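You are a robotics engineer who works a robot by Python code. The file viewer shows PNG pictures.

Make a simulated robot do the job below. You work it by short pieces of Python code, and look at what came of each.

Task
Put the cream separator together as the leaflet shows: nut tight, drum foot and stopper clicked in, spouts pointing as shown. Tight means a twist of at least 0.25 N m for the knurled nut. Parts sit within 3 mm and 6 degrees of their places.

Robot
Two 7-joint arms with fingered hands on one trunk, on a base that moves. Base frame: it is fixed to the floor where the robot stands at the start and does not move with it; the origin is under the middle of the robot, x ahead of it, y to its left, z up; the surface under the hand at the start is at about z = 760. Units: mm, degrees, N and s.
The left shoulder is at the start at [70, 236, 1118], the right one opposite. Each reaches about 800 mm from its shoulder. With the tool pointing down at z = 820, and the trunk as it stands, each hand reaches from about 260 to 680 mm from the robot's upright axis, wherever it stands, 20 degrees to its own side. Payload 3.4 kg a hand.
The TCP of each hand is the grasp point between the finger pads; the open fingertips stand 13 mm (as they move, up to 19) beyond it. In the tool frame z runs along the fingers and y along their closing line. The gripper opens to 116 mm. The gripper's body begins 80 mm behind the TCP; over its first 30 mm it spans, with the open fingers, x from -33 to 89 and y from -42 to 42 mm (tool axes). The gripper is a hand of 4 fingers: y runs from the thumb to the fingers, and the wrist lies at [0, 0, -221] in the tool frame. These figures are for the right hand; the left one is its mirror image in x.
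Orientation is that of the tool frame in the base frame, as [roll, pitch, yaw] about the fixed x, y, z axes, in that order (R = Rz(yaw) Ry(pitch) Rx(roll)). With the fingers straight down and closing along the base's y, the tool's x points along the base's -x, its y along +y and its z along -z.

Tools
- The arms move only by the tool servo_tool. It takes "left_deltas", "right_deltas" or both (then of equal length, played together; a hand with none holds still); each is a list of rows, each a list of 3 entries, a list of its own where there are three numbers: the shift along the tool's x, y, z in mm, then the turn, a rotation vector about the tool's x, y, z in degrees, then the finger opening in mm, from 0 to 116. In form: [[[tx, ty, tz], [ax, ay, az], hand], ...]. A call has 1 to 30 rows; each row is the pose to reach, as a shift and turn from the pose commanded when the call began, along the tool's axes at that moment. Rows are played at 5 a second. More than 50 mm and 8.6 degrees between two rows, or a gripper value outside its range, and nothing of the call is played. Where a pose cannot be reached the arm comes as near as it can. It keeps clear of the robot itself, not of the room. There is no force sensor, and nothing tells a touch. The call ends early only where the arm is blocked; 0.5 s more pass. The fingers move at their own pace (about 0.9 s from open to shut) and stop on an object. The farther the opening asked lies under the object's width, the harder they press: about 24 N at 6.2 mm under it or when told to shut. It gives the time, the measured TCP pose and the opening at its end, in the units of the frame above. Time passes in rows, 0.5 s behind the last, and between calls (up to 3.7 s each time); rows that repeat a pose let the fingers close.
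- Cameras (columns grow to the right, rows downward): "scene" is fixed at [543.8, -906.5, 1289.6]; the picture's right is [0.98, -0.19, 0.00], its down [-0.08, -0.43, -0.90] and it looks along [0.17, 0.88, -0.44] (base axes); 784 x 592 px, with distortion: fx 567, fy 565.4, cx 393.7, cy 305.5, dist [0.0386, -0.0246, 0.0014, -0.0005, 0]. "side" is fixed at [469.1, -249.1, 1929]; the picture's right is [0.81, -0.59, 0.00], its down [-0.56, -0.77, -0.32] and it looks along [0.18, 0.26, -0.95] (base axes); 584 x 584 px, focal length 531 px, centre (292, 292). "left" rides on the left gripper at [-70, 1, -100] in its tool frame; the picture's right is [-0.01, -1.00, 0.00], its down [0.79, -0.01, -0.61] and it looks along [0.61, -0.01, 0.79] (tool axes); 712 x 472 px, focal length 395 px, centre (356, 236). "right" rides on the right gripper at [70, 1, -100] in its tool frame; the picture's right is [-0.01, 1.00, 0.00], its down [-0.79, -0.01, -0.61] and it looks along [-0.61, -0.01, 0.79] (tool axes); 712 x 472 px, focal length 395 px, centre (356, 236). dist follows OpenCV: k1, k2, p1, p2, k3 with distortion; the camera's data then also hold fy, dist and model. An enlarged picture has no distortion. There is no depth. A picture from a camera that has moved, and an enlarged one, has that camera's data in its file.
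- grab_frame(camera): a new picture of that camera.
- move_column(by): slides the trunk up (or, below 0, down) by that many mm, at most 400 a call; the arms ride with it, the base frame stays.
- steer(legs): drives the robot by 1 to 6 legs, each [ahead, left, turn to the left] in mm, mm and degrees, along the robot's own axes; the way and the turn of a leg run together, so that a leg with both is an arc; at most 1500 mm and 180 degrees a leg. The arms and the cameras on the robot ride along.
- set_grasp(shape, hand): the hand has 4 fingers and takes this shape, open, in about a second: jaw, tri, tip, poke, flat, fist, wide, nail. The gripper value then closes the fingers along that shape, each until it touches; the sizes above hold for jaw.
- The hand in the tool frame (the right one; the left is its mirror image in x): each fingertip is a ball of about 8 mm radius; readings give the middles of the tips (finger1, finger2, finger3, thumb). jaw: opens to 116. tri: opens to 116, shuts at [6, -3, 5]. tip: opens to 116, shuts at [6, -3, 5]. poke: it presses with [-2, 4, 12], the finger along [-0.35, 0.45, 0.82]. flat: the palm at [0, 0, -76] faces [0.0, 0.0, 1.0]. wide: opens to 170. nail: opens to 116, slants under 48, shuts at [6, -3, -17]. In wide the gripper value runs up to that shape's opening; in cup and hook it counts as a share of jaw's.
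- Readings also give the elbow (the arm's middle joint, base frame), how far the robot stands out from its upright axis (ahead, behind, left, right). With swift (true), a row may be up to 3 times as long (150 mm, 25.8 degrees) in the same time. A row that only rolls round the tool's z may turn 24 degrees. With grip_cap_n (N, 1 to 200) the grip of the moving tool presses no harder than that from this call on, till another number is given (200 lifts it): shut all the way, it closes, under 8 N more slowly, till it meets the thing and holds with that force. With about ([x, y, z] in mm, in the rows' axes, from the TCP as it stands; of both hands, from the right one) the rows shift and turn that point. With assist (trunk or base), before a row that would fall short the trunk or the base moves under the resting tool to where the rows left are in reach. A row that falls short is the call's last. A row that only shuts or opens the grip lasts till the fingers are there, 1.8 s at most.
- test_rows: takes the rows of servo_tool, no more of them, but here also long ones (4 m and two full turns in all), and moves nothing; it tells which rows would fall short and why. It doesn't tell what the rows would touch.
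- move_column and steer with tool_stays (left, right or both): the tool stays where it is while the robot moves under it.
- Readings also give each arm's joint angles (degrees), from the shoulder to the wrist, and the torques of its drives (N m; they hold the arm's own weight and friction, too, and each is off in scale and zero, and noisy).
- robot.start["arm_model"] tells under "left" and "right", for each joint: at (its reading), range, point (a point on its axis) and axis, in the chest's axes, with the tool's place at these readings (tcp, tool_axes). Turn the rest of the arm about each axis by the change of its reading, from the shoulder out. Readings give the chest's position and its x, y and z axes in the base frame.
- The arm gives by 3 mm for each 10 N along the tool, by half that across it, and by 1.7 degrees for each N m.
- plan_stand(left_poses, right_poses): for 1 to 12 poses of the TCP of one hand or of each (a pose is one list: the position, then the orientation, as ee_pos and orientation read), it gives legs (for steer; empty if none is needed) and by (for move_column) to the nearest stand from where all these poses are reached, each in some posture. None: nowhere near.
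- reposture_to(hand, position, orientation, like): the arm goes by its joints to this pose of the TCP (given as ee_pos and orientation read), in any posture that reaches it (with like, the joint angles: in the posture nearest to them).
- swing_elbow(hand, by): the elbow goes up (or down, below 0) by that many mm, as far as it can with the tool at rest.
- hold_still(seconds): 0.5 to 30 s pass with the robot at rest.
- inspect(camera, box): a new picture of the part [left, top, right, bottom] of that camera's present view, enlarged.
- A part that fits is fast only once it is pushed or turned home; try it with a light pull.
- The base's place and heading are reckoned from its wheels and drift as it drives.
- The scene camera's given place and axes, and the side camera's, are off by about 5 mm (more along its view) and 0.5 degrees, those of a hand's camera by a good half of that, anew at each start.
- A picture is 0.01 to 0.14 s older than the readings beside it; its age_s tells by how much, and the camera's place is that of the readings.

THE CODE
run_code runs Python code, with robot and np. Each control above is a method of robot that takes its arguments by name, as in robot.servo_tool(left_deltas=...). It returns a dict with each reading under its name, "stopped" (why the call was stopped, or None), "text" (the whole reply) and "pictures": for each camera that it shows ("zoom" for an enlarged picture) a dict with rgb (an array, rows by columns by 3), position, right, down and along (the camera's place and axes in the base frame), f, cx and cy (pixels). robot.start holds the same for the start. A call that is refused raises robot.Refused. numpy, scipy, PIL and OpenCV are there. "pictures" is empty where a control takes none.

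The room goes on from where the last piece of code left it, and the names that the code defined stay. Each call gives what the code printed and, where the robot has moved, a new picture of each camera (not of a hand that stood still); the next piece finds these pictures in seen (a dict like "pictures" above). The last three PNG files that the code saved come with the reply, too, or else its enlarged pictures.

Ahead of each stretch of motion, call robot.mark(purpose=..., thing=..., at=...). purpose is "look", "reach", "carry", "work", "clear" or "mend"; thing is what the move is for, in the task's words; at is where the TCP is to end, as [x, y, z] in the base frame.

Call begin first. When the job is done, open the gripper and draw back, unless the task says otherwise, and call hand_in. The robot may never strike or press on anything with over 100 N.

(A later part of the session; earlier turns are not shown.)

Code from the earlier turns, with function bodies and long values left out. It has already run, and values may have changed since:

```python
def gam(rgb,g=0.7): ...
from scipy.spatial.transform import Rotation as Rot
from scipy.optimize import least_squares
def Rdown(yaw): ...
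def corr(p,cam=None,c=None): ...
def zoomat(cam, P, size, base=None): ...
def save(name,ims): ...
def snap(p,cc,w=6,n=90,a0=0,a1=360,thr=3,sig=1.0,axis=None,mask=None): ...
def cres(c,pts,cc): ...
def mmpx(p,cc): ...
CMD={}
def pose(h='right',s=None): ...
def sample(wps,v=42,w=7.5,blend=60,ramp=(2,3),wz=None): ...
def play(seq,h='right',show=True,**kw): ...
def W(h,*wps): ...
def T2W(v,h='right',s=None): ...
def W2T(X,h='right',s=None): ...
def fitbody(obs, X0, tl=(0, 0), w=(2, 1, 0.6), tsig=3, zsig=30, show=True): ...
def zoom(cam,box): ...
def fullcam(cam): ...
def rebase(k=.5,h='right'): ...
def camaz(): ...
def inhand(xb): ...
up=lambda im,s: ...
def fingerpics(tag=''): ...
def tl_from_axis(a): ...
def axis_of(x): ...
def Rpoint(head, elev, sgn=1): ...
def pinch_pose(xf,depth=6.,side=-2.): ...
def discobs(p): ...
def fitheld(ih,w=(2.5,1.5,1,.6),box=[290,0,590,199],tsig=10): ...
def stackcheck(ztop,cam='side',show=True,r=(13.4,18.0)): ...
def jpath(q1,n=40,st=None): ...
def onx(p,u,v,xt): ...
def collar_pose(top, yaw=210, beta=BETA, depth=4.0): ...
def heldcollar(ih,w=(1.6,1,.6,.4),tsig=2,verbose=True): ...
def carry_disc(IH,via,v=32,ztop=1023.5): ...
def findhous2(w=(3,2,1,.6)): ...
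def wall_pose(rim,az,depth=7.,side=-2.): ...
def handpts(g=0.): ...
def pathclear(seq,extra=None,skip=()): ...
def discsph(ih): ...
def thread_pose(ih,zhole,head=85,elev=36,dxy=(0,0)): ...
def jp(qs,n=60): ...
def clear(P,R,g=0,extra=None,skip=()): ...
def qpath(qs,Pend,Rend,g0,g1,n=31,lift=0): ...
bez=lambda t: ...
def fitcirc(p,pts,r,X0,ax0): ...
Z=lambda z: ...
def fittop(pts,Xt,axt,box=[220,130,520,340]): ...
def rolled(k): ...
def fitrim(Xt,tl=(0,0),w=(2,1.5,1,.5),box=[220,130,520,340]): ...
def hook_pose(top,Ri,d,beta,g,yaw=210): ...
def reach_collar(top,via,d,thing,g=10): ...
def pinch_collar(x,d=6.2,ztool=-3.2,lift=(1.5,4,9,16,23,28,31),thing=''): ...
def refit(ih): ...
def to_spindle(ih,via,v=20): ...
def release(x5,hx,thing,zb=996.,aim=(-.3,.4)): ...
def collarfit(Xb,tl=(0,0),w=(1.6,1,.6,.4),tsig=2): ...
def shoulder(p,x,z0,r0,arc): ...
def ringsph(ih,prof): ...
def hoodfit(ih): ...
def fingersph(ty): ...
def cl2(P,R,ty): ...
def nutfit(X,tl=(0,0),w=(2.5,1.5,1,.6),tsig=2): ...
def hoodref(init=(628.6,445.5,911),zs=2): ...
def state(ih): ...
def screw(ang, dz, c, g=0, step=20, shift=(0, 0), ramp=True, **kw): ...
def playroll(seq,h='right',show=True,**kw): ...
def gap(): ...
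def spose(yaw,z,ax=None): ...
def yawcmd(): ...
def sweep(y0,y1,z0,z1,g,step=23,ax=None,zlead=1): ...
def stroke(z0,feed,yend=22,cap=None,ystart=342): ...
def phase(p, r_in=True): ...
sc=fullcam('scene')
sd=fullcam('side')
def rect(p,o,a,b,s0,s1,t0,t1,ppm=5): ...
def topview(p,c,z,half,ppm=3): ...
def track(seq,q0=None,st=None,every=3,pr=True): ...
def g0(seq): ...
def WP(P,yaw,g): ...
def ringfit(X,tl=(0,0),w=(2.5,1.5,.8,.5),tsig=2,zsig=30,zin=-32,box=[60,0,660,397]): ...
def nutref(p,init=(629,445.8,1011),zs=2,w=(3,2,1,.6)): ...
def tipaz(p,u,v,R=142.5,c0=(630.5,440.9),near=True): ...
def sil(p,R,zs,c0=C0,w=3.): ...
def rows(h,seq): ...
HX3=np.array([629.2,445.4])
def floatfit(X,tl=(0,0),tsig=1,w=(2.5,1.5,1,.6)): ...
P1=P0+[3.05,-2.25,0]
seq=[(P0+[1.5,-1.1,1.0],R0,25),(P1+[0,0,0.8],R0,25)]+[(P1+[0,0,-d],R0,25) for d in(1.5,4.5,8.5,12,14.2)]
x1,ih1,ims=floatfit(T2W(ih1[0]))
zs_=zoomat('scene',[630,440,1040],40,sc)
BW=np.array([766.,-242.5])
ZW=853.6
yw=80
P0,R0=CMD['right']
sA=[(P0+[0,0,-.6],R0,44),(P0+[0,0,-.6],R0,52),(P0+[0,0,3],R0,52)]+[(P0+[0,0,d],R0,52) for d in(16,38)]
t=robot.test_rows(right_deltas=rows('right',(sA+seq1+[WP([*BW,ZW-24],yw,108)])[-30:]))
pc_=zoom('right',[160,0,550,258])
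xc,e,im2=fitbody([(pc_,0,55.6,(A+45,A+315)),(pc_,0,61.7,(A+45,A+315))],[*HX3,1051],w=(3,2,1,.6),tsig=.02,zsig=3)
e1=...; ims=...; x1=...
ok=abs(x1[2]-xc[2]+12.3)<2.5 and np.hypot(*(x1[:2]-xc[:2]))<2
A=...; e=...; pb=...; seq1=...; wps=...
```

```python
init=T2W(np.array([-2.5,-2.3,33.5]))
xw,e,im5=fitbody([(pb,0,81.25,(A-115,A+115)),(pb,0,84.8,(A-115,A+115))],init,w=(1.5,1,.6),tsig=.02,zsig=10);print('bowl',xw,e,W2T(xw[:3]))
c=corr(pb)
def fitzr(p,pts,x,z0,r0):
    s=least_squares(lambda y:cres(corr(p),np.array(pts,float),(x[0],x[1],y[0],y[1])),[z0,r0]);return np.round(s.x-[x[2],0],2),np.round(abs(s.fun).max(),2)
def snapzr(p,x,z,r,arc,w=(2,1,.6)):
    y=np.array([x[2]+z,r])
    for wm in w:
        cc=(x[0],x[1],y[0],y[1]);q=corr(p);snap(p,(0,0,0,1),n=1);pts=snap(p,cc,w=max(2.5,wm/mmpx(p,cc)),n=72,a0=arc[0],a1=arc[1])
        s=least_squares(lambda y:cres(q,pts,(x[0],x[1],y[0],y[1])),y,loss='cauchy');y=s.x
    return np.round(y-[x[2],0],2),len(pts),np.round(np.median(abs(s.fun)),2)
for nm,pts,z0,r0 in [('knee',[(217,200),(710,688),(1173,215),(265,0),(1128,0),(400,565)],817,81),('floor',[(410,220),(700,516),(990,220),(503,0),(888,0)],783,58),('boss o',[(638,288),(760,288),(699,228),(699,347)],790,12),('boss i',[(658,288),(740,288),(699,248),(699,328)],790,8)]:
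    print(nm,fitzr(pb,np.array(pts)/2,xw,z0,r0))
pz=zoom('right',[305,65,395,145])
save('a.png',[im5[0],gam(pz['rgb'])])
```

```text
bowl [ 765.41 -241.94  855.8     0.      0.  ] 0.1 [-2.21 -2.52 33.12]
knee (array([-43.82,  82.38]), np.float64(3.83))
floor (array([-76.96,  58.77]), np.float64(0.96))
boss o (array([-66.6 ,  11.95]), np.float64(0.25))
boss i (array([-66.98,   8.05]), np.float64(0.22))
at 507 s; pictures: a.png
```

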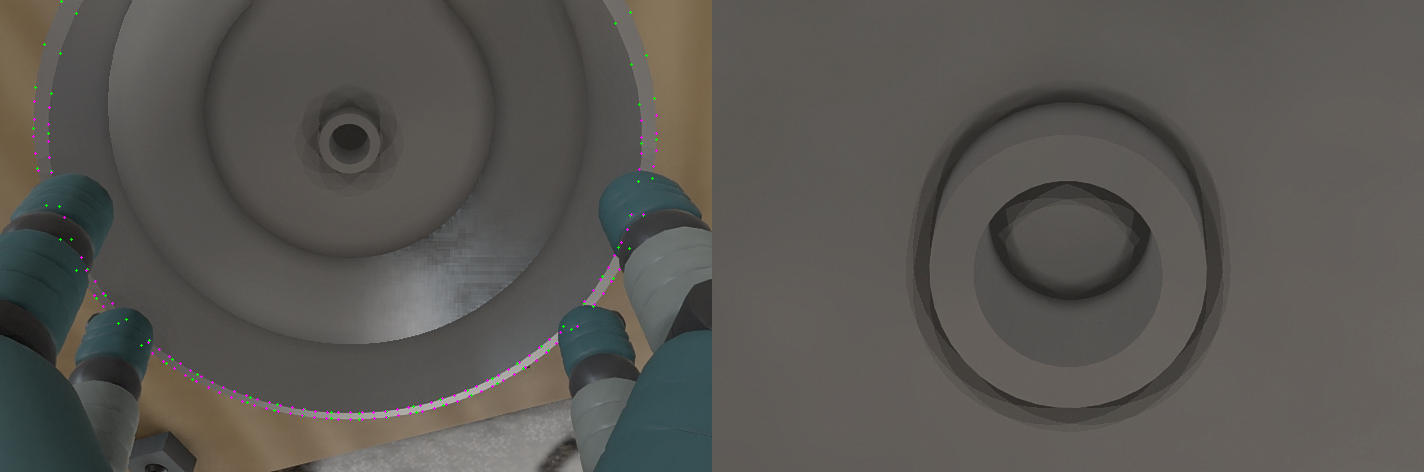

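```python
P0,R0=CMD['right'];Pg=P0+R0@(W2T(xw[:3])+[0,0,23])
seq=sample(W('right',(Pg,None,110)),v=22,ramp=(1,2))+[(Pg,R0,122),(Pg,R0,134),(Pg,R0,134)]
play(seq)
def bowlfit(X,tl=(0,0),w=(2,1.3,.8,.5),tsig=2):
    A=camaz();p=fullcam('right');p=zoom('right',[0,0,712,472])
    x,e,ims=fitbody([(p,0,81.25,(A-55,A+55)),(p,0,84.8,(A-55,A+55)),(p,0,81.25,(A+105,A+135)),(p,0,81.25,(A-135,A-105)),(p,-66.7,12),(p,-66.7,8.05),(p,-76.9,58.7)],X,tl,w=w,tsig=tsig,zsig=10);ih=inhand(x);print('bowl',x,e,'in tool',ih[0],ih[1]*100);return x,ih,ims
xg,ihg,ims=bowlfit(xw[:3])
zs_=zoomat('scene',[758.5,-248,840],95,sc)
save('a.png',up(ims[0],2));save('b.png',up(gam(zs_['rgb']),2))
```

```text
t 509.8 stop None right [ 765.2 -242.4  833.3] [-179.9, 0.2, 80.1] w 132.7 | err [2.06 1.84 0.82] [-0.18  0.13  0.1 ]
  q [45.0, 97.1, -95.9, 91.6, 95.8, -39.5, 32.1] tq [2.95, 8.04, 5.21, -0.73, -0.05, -0.04, -0.21] elb [575.5, -287.5, 1287.0] chest [258.9, 117.8, 1285.9]
  tips [[19.0, 70.6, 2.7], [-18.6, 71.1, 1.4], [-18.7, -71.2, 1.2], [17.8, -72.8, 0.6]]
bowl [ 764.64 -242.69  856.22   -0.16   -0.  ] 0.15 in tool [ -0.46  -0.55 -22.91] [  -0.07   -0.23 -100.  ]
at 510 s; pictures: scene, right, side, a.png, b.png
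```

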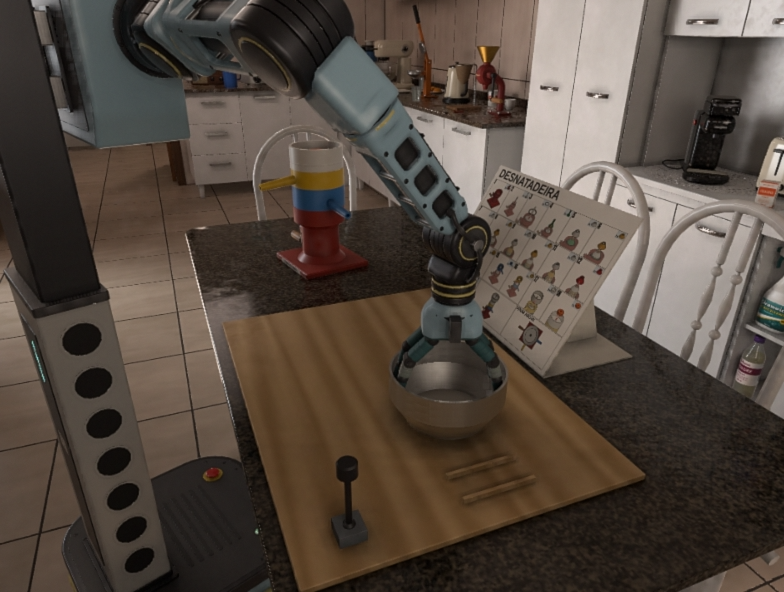

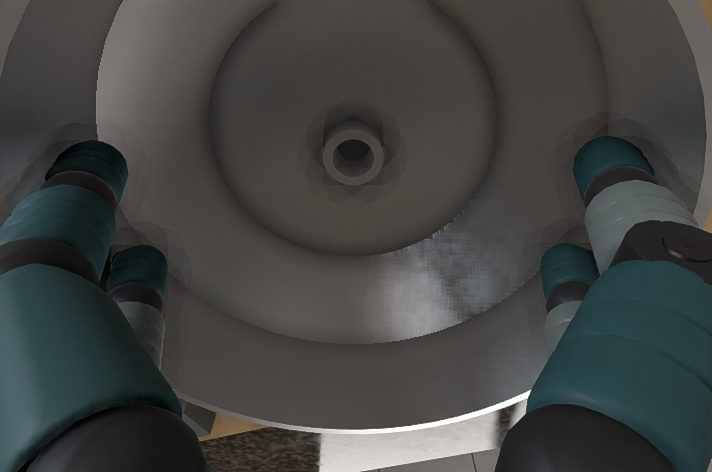

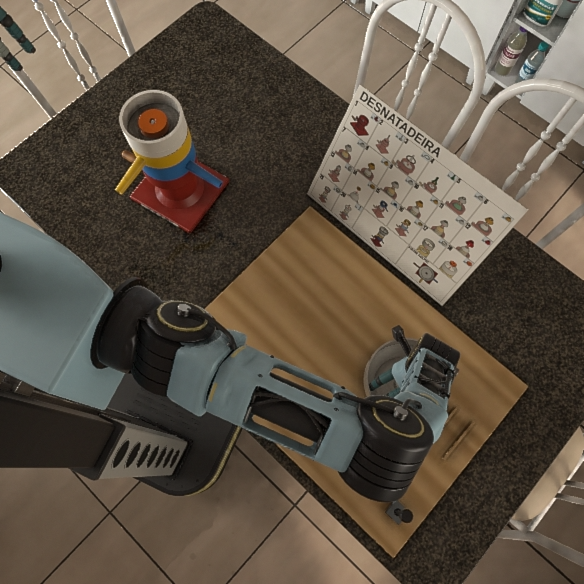

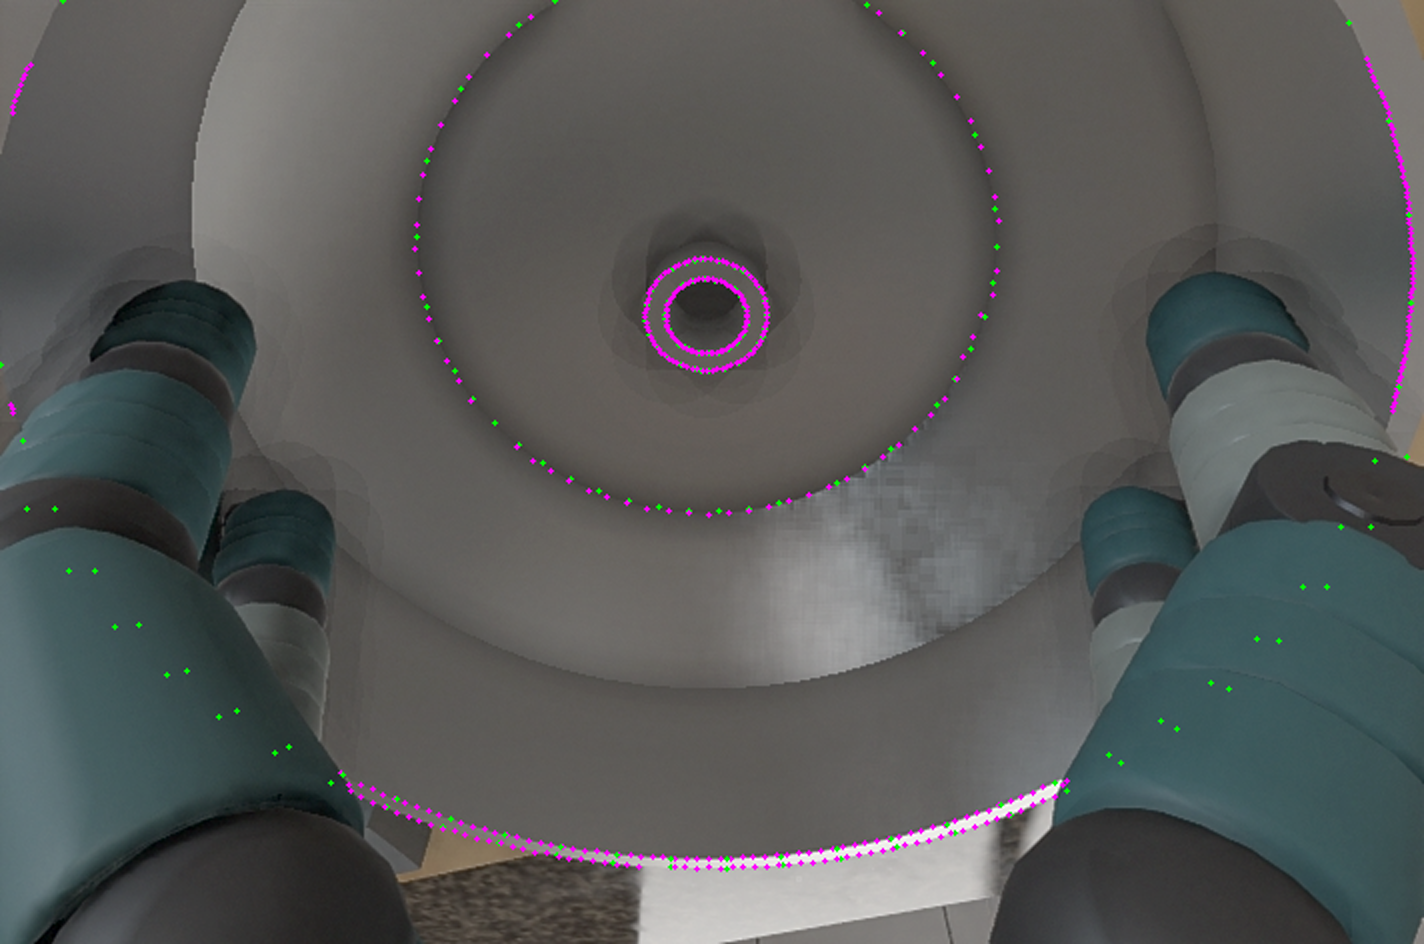

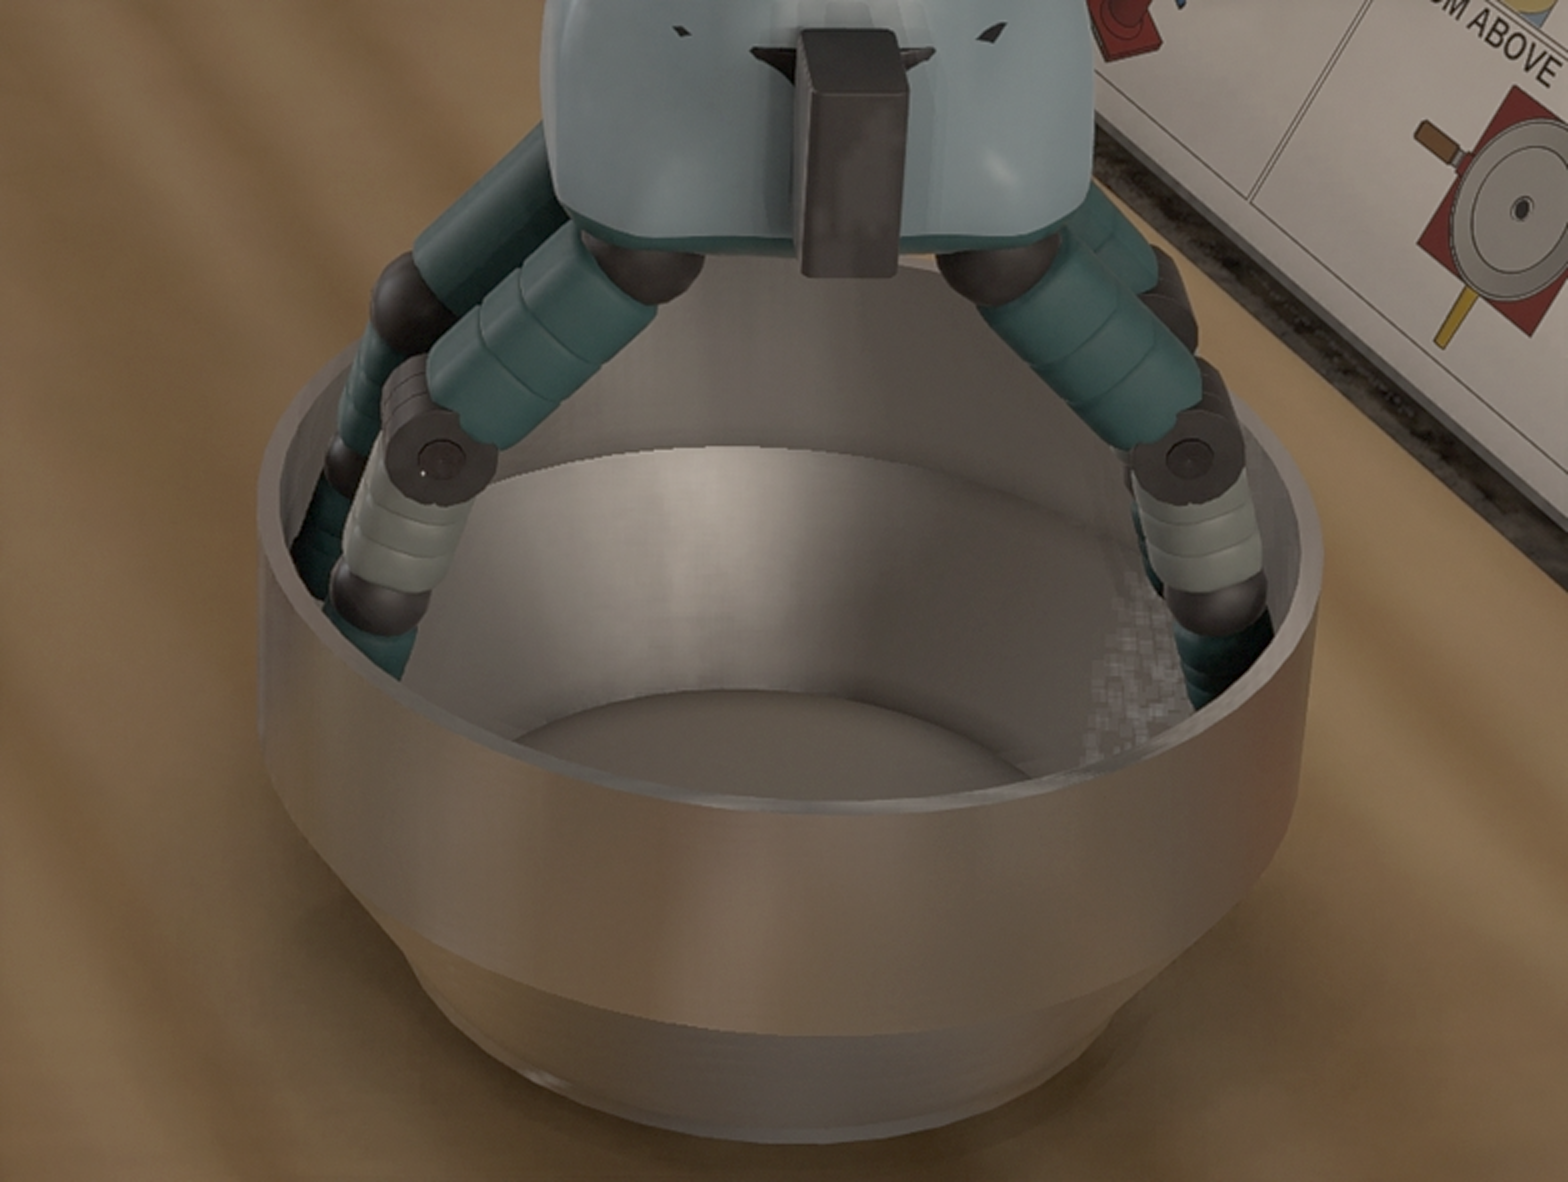

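```python
robot.mark(purpose='carry',thing='bowl',at=[629.2,445.5,1105])
P0,R0=CMD['right']
play([(P0,R0,144),(P0,R0,152),(P0,R0,152)]+[(P0+[0,0,d],R0,152) for d in(1.5,4,9,15,20)])
xg,ihg,ims=bowlfit(T2W(ihg[0]))
zs_=zoomat('scene',[758.5,-248,840],95,sc)
save('a.png',[ims[0],gam(zs_['rgb'])])
```

```text
t 520.7 stop None right [ 766.  -242.1  850. ] [-179.8, 0.2, 80.1] w 107.7 | err [ 2.86  2.14 -2.48] [-0.16  0.23  0.1 ]
  q [45.6, 100.0, -94.2, 94.4, 95.4, -41.9, 32.4] tq [4.14, 9.35, 6.6, -1.01, 0.07, -0.25, -0.28] elb [562.1, -291.9, 1298.9] chest [260.6, 117.0, 1286.5]
  tips [[19.0, 69.0, 4.9], [-20.4, 69.6, 4.1], [-19.8, -72.0, 3.2], [17.7, -73.1, -3.4]]
bowl [ 764.49 -244.23  871.63    1.31    0.34] 0.93 in tool [ -2.43  -1.2  -21.61] [ -2.5    0.63 -99.97]
at 523 s; pictures: scene, right, side, a.png
```

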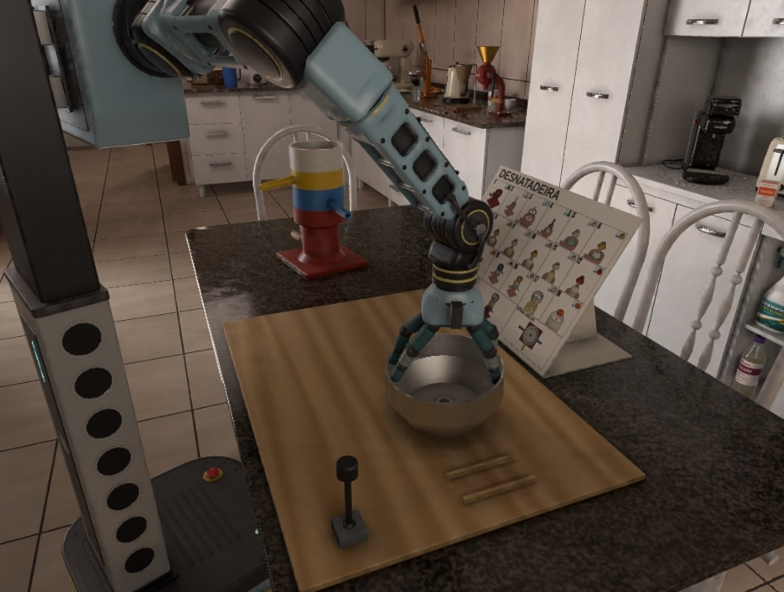

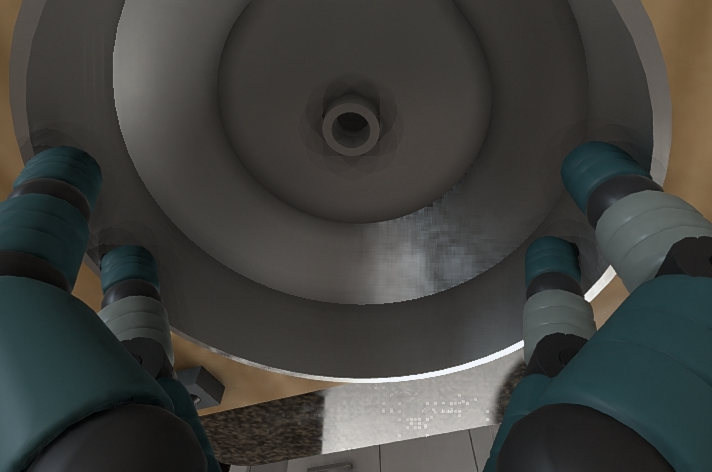

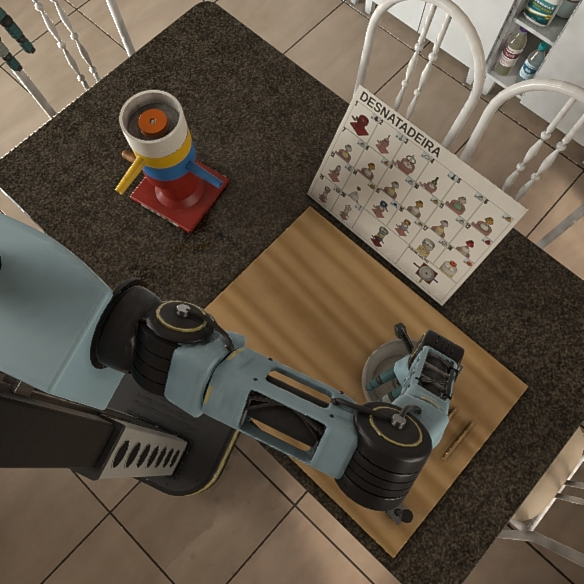

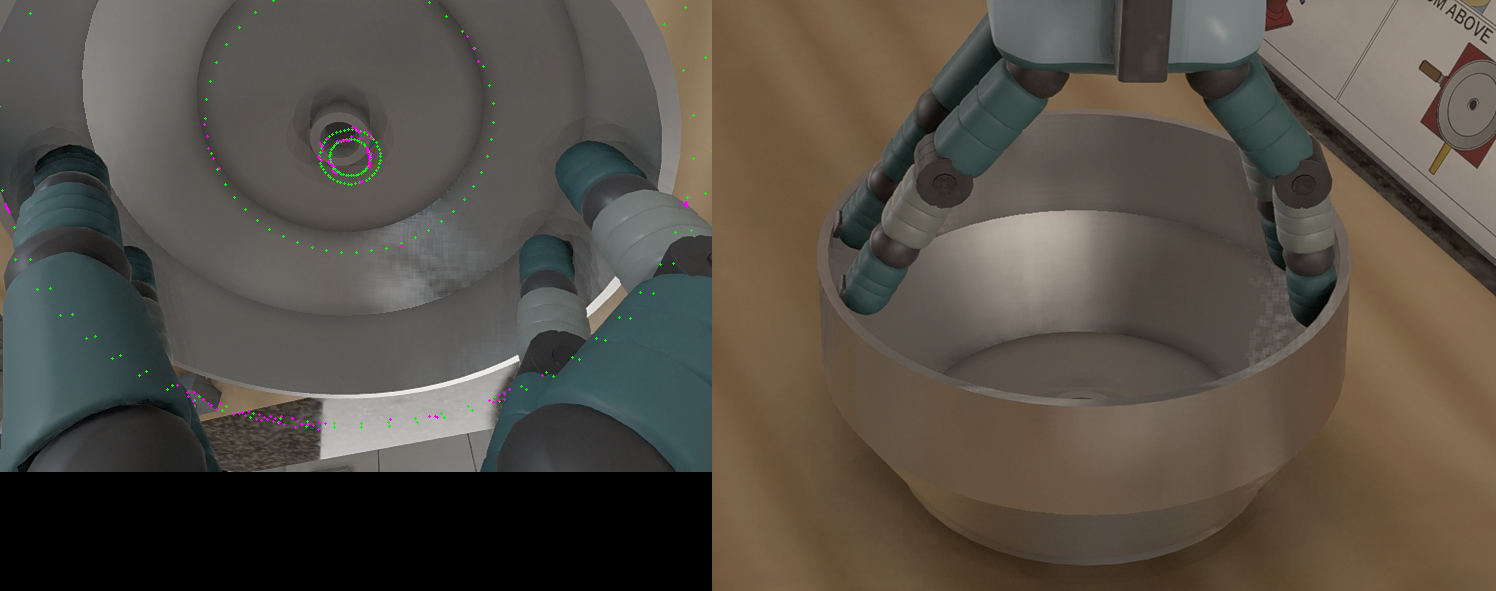

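```python
p1=robot.grab_frame(camera='right');print(p1['text'][:900])
zs_=zoomat('scene',[758.5,-248,830],95,sc)
save('a.png',[p1['pictures']['right']['rgb'],gam(zs_['rgb'])])
```

```text
taken
at 524 s; pictures: a.png
```

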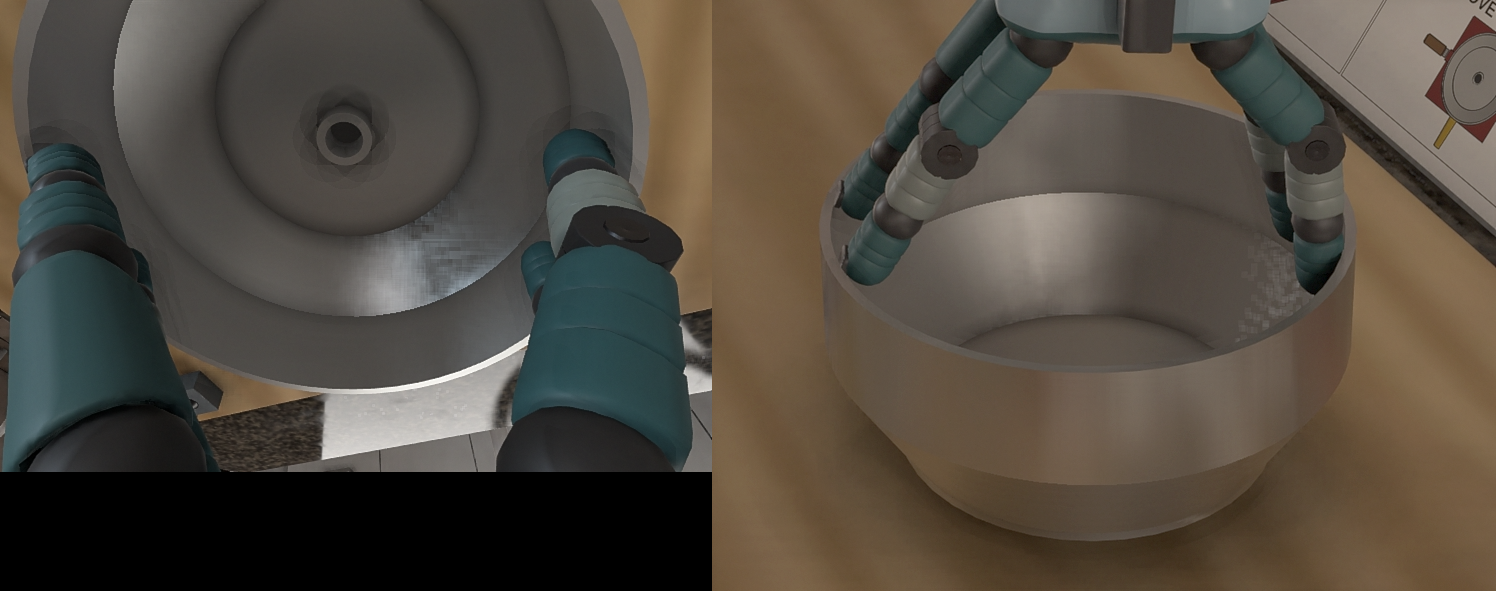

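```python
robot.mark(purpose='mend',thing='bowl',at=[765,-242,841])
P0,R0=CMD['right']
play([(P0+[0,0,-5],R0,140),(P0+[0,0,-10],R0,130),(P0+[0,0,-11],R0,112),(P0+[0,0,-10],R0,90)])
zs_=zoomat('scene',[758.5,-248,830],95,sc);zd=zoomat('side',[758.5,-248,830],110,sd)
save('a.png',[gam(zs_['rgb']),gam(zd['rgb'])])
```

```text
t 526.5 stop None right [ 765.3 -242.4  841.7] [-179.8, 0.2, 80.1] w 90.7 | err [ 2.16  1.84 -0.78] [-0.16  0.23  0.1 ]
  q [45.1, 98.7, -94.8, 93.0, 95.7, -40.7, 32.1] tq [2.9, 7.95, 5.02, -0.9, 0.06, -0.12, -0.31] elb [567.2, -289.8, 1295.4] chest [259.7, 118.0, 1286.0]
  tips [[19.5, 53.4, 5.1], [-18.6, 53.3, 4.2], [-19.4, -51.5, 5.1], [19.5, -52.5, 4.6]]
at 526 s; pictures: scene, right, side, a.png
```

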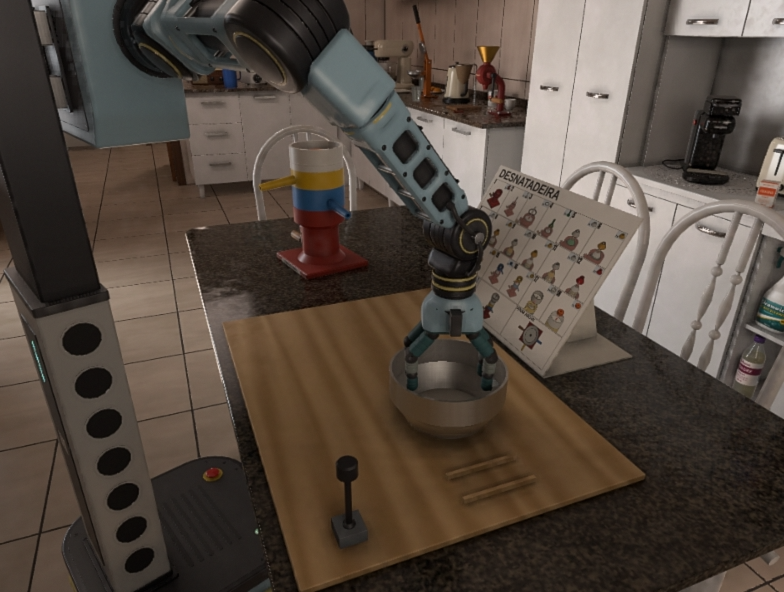

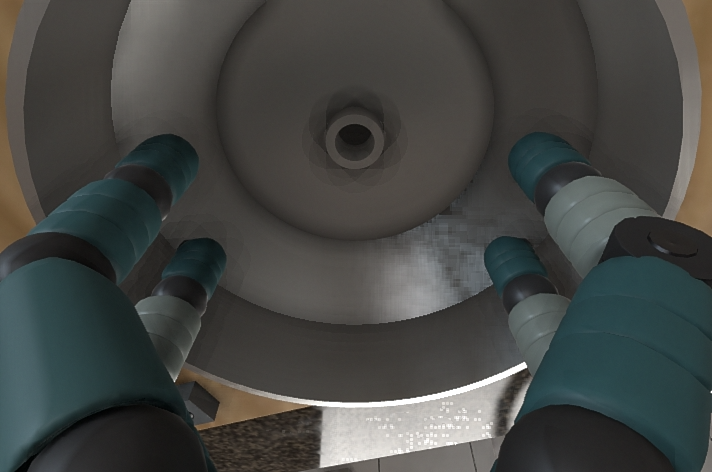

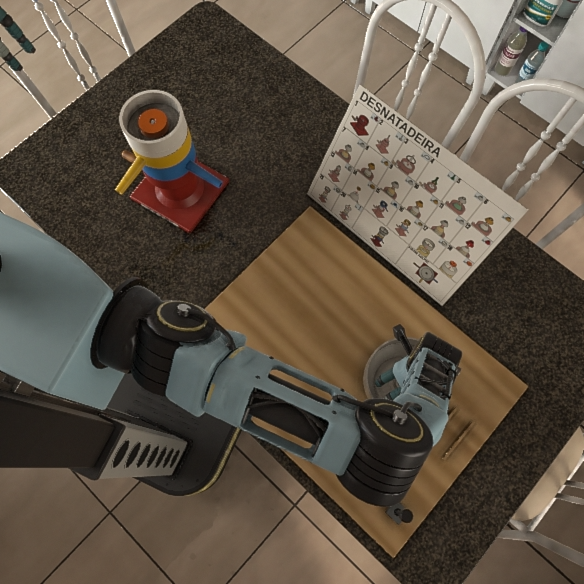

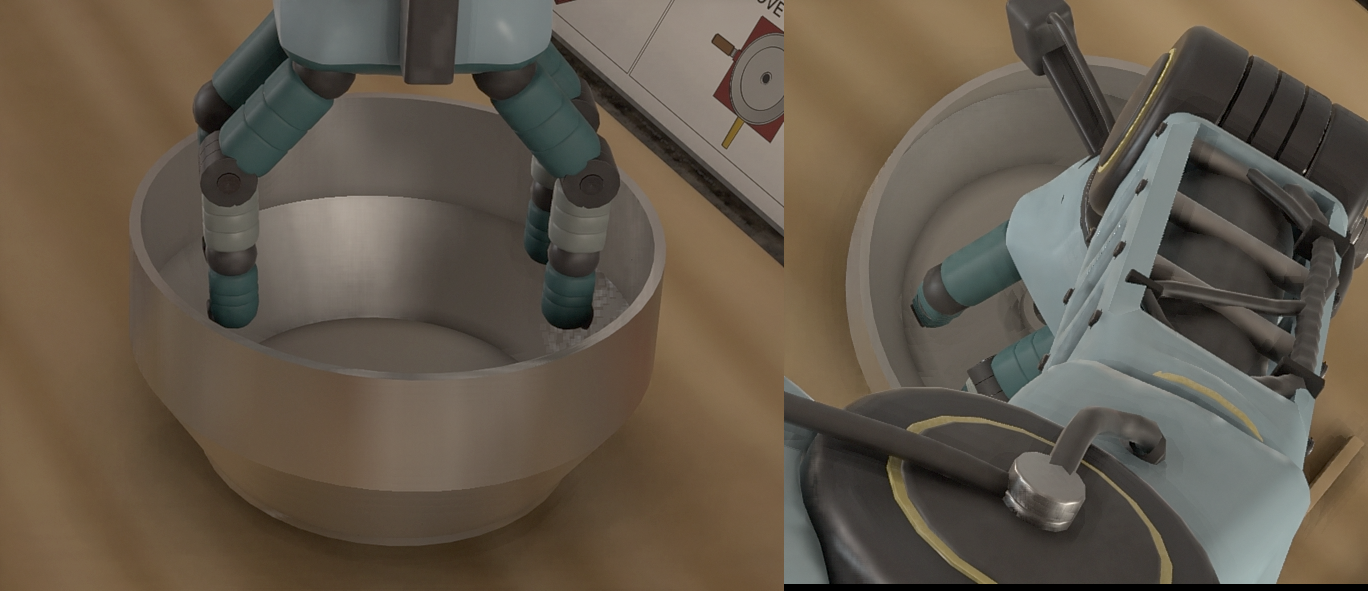

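```python
xw,ihw,ims=bowlfit(np.array([765,-242.5,856.]),tsig=.02,w=(3,2,1.3,.8,.5))
def rimpose(c,phi,th=22,depth=22):
    R0=Rdown(phi-90);R=R0@Rot.from_euler('x',-th,degrees=True).as_matrix()
    e=np.array([np.cos(np.radians(phi)),np.sin(np.radians(phi)),0]);M=np.array(c,float)+80.8*e-[0,0,depth]
    return M-4.2*R[:,2],R
P,R=rimpose(xw[:3],170);print(P,R[:,2],R[:,1])
def arc(phis,cs,g): return [(*rimpose(c,ph),g) for c,ph in zip(cs,phis)]
Pg,Rg=rimpose(xw[:3],170);P0,R0=CMD['right']
wps=W('right',(P0+[-8,1,48],Rot.from_rotvec(.25*Rot.from_matrix(Rg@R0.T).as_rotvec()).as_matrix()@R0,60),(Pg+[0,0,56],Rg,26),(Pg+[0,0,38],Rg,26))
seqA=sample(wps,v=30,w=6,blend=25,ramp=(1,2));print(len(seqA),pathclear(seqA))
cs=[xw[:3],xw[:3]+[0,0,50],[800,-100,960],[815,80,1060],[745,280,1150],[629,445,1160],[629,445,1135]]
seqB=sample(arc([170,170,190,220,255,285,285],cs,0),v=30,w=6,blend=50)
q=track(seqA+seqB)
save('a.png',ims)
```

```text
bowl [ 765.61 -240.73  855.     -0.      0.  ] 0.16 in tool [  1.65  -0.03 -13.31] [  -0.35   -0.35 -100.  ]
[ 684.49 -226.43  836.89] [ 0.37 -0.07 -0.93] [ 0.91 -0.16  0.37]
7 {'bowl': (-15.8, 0)}
0 [ 761. -244.  855.] [ 45. 102. -95.  96.  94. -39.  34.] 0.0 [ 560. -294. 1305.]
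3 [ 715. -234.  892.] [  50.  118. -104.  121.   56.  -30.   65.] 0.0 [ 496. -311. 1348.]
6 [ 684. -226.  875.] [  67.  123. -126.  127.   25.  -31.   84.] 0.0 [ 454. -321. 1323.]
9 [ 690. -209.  890.] [  65.  123. -122.  130.   28.  -34.   80.] 0.0 [ 454. -320. 1328.]
12 [ 712. -136.  932.] [  61.  120. -108.  138.   39.  -39.   67.] 0.0 [ 475. -317. 1336.]
15 [731. -64. 977.] [ 59. 115. -91. 141.  55. -46.  52.] 3.7 [ 506. -311. 1334.]
18 [ 746.    6. 1026.] [ 53. 107. -71. 141.  69. -54.  39.] 0.7 [ 545. -299. 1327.]
21 [ 743.   81. 1070.] [ 59.  92. -62. 138.  78. -68.  29.] 0.0 [ 597. -273. 1291.]
24 [ 731.  157. 1109.] [ 66.  73. -59. 131.  82. -80.  21.] 0.0 [ 654. -216. 1260.]
27 [ 707.  237. 1134.] [ 72.  54. -61. 122.  84. -86.  13.] 0.0 [ 695. -136. 1247.]
30 [ 672.  316. 1139.] [ 76.  37. -65. 110.  83. -88.   5.] 0.0 [ 709.  -53. 1245.]
33 [ 650.  365. 1124.] [ 77.  27. -68. 102.  82. -86.  -3.] 0.0 [ 705.   -5. 1240.]
34 [ 650.  365. 1117.] [ 76.  27. -68. 102.  82. -85.  -3.] 0.0 [ 704.   -6. 1237.]
worst margin (np.float64(3.0), 4, 14) max err 5.1
at 526 s; pictures: a.png
```

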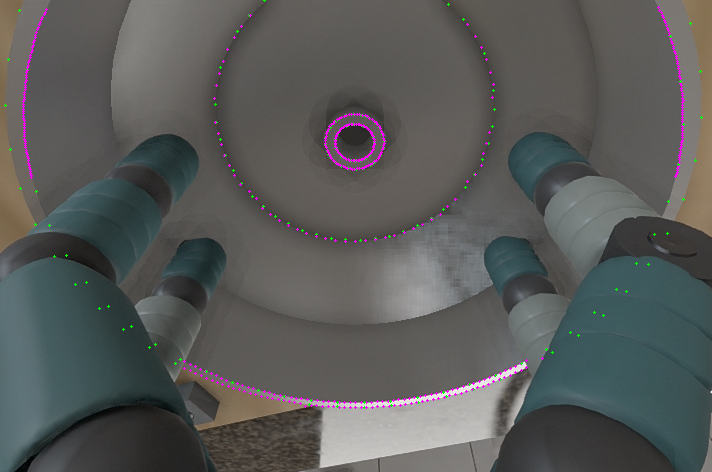

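```python
phb=205;phh=290
Pg,Rg=rimpose(xw[:3],phb);P0,R0=CMD['right']
def slerp(Ra,Rb,k): return Rot.from_rotvec(k*Rot.from_matrix(Rb@Ra.T).as_rotvec()).as_matrix()@Ra
wps=W('right',(P0+[-4,-2,46],slerp(R0,Rg,.2),66),(Pg+[0,0,60],Rg,26),(Pg+[0,0,40],Rg,26))
seqA=sample(wps,v=30,w=7,blend=25,ramp=(1,2))
def wallclear(seq,c):
    best=(99,0)
    for i,(P,R,g) in enumerate(seq):
        S=fingersph(g/2+8);X=P+S[:,:3]@R.T;r=np.hypot(X[:,0]-c[0],X[:,1]-c[1]);dz=np.maximum(X[:,2]-c[2],0);d=np.hypot(np.maximum(abs(r-83)-1.8,0),dz)-S[:,3]
        if d.min()<best[0]: best=(round(d.min(),1),i,np.round(S[d.argmin()],0))
    return best
dn=[(Pg+[0,0,d],Rg,26) for d in(30,20,10,0)]
print(len(seqA),wallclear(seqA,xw),wallclear(dn,xw),wallclear([(Pg,Rg,-.4)],xw),pathclear(seqA+dn,skip=('bowl',)))
cs=[xw[:3],xw[:3]+[0,0,50],[800,-100,965],[815,80,1065],[745,280,1150],[629,445,1160],[629,445,1135]]
seqB=sample(arc([phb,phb,228,255,278,phh,phh],cs,0),v=30,w=6,blend=50)
q=track(seqA+dn+seqB)
t=robot.test_rows(right_deltas=rows('right',seqA+dn+seqB[::2]+seqB[-1:]));print(t['text'][:200])
```

```text
9 (np.float64(11.5), 8, array([-19., -21.,   5.,   8.])) (np.float64(9.0), 0, array([-19., -21.,   5.,   8.])) (np.float64(-3.0), 0, array([-19.,  -8.,   5.,   8.])) {}
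0 [ 762. -245.  856.] [ 45. 101. -95.  96.  95. -40.  30.] 0.0 [ 560. -294. 1305.]
3 [ 734. -257.  892.] [  46.  116. -100.  109.   92.  -26.   15.] 0.0 [ 510. -307. 1349.]
6 [ 699. -272.  893.] [  60.  126. -117.  112.  103.  -16.  -23.] 0.0 [ 449. -317. 1347.]
9 [ 691. -276.  867.] [  67.  124. -126.  109.  105.  -13.  -30.] 0.0 [ 447. -321. 1326.]
12 [ 691. -276.  837.] [  72.  120. -134.  104.  107.   -9.  -32.] 0.0 [ 463. -322. 1306.]
15 [ 699. -259.  890.] [  62.  126. -119.  113.  101.  -15.  -26.] 0.0 [ 446. -319. 1341.]
18 [ 731. -190.  932.] [  61.  124. -106.  120.   98.  -27.  -27.] 0.0 [ 459. -317. 1345.]
21 [ 758. -118.  974.] [ 62. 119. -94. 124.  97. -39. -27.] 0.0 [ 484. -316. 1336.]
24 [ 780.  -46. 1018.] [ 66. 110. -83. 123.  98. -52. -27.] 0.0 [ 525. -308. 1318.]
27 [ 787.   30. 1059.] [ 70.  96. -76. 121.  98. -64. -25.] 0.0 [ 578. -285. 1296.]
30 [ 773.  109. 1094.] [ 75.  82. -72. 120.  97. -73. -20.] 0.0 [ 631. -244. 1279.]
33 [ 756.  189. 1125.] [ 80.  65. -71. 113.  97. -80. -18.] 0.0 [ 679. -180. 1273.]
36 [ 717.  266. 1136.] [ 83.  49. -73. 109.  95. -82. -13.] 0.0 [ 705. -110. 1273.]
39 [ 673.  341. 1139.] [ 85.  33. -75. 101.  92. -82. -10.] 0.0 [ 712.  -34. 1276.]
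42 [ 657.  368. 1117.] [ 84.  28. -77.  98.  90. -79. -10.] 0.0 [ 709.   -9. 1268.]
worst margin (np.float64(13.3), 3, 12) max err 0.0
every row is in reach
right fingertips at the last pose, as now bent (base frame): [[621.0, 410.0, 1132.0], [657.0, 424.0, 1132.0], [690.0, 332.0, 1093.0], [655.0, 318.0, 1092.0]]
at 526 s; pictures: scene, side
```

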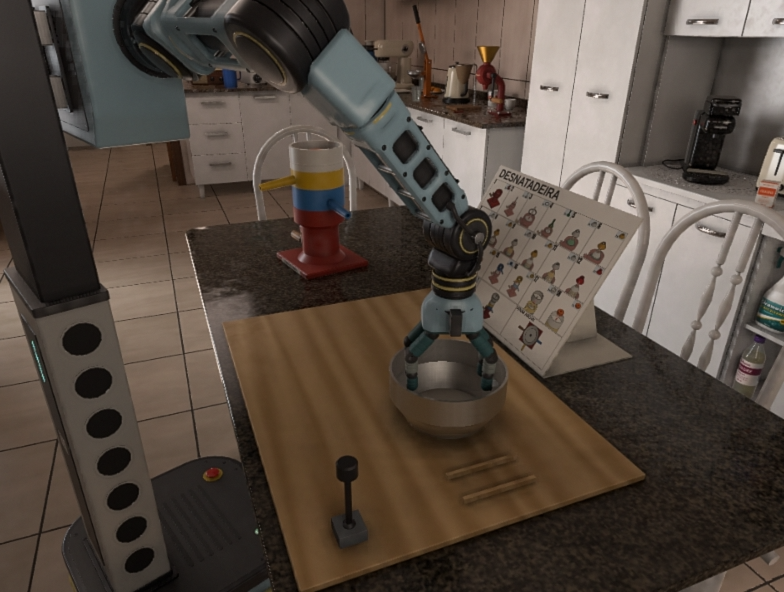

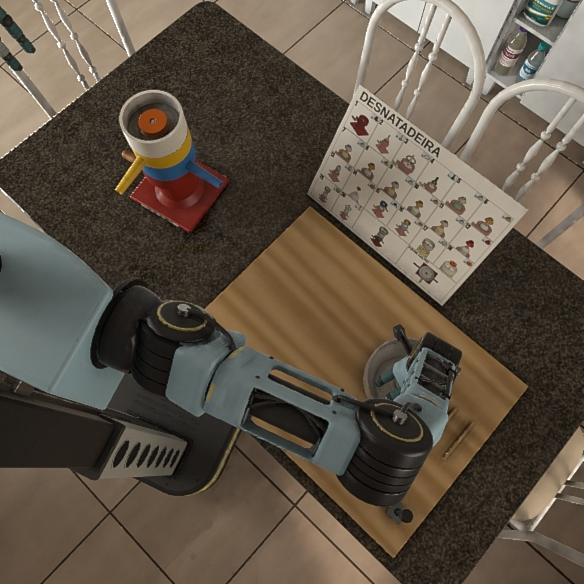

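```python
P0,R0=CMD['right'];CMD['right']=(P0+[2.2,1.9,-0.3],R0);P0,R0=CMD['right']
robot.mark(purpose='reach',thing='bowl',at=Pg.tolist())
wps=W('right',(P0+[-4,-2,46],slerp(R0,Rg,.2),66),(Pg+[0,0,60],Rg,26),(Pg,Rg,26))
seqA=sample(wps,v=28,w=7,blend=25,ramp=(1,2));print(len(seqA),wallclear(seqA,xw))
play(seqA)
p=zoom('right',[0,0,712,472])
def bowlfit2(X,tl=(0,0),w=(3,2,1.3,.8,.5),tsig=2,extra=(),zsig=10):
    p=zoom('right',[0,0,712,472]);Pc,Rc=pose();a=np.degrees(np.arctan2(*(X[:2]-Pc[:2])[::-1]))+180
    x,e,ims=fitbody([(p,0,81.25,(a+25,a+150)),(p,0,84.8,(a+25,a+150)),(p,0,81.25,(a-60,a-25)),(p,0,84.8,(a-60,a-25)),(p,-66.7,12),(p,-66.7,8.05),(p,-76.9,58.7)]+list(extra),X[:3],tl,w=w,tsig=tsig,zsig=zsig);ih=inhand(x);print('bowl',x,e,'in tool',ih[0],ih[1]*100);return x,ih,ims
xg,ihg,ims=bowlfit2(xw,tsig=.02)
zs_=zoomat('scene',[740,-258,840],105,sc)
save('a.png',up(ims[0],2));save('b.png',up(gam(zs_['rgb']),2))
```

```text
10 (np.float64(9.0), 7, array([-19., -21.,   5.,   8.]))
t 529.2 stop None right [ 691.6 -275.5  838. ] [158.2, -0.2, 115.3] w 26.3 | err [0.65 0.05 1.11] [0.1  0.27 0.3 ]
  q [70.9, 119.5, -132.9, 104.2, 108.9, -9.5, -34.2] tq [-1.66, 2.48, 4.49, -0.04, 0.0, 0.16, -0.26] elb [462.6, -320.1, 1308.1] chest [258.1, 118.4, 1287.9]
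  tips [[18.2, 20.5, 5.4], [-18.2, 21.6, 5.1], [-19.5, -21.8, 3.5], [19.2, -21.1, 5.3]]
bowl [ 765.3  -241.38  856.05    0.      0.  ] 0.19 in tool [-0.59 82.11 13.4 ] [  0.35  37.14 -92.85]
at 529 s; pictures: scene, right, side, a.png, b.png
```

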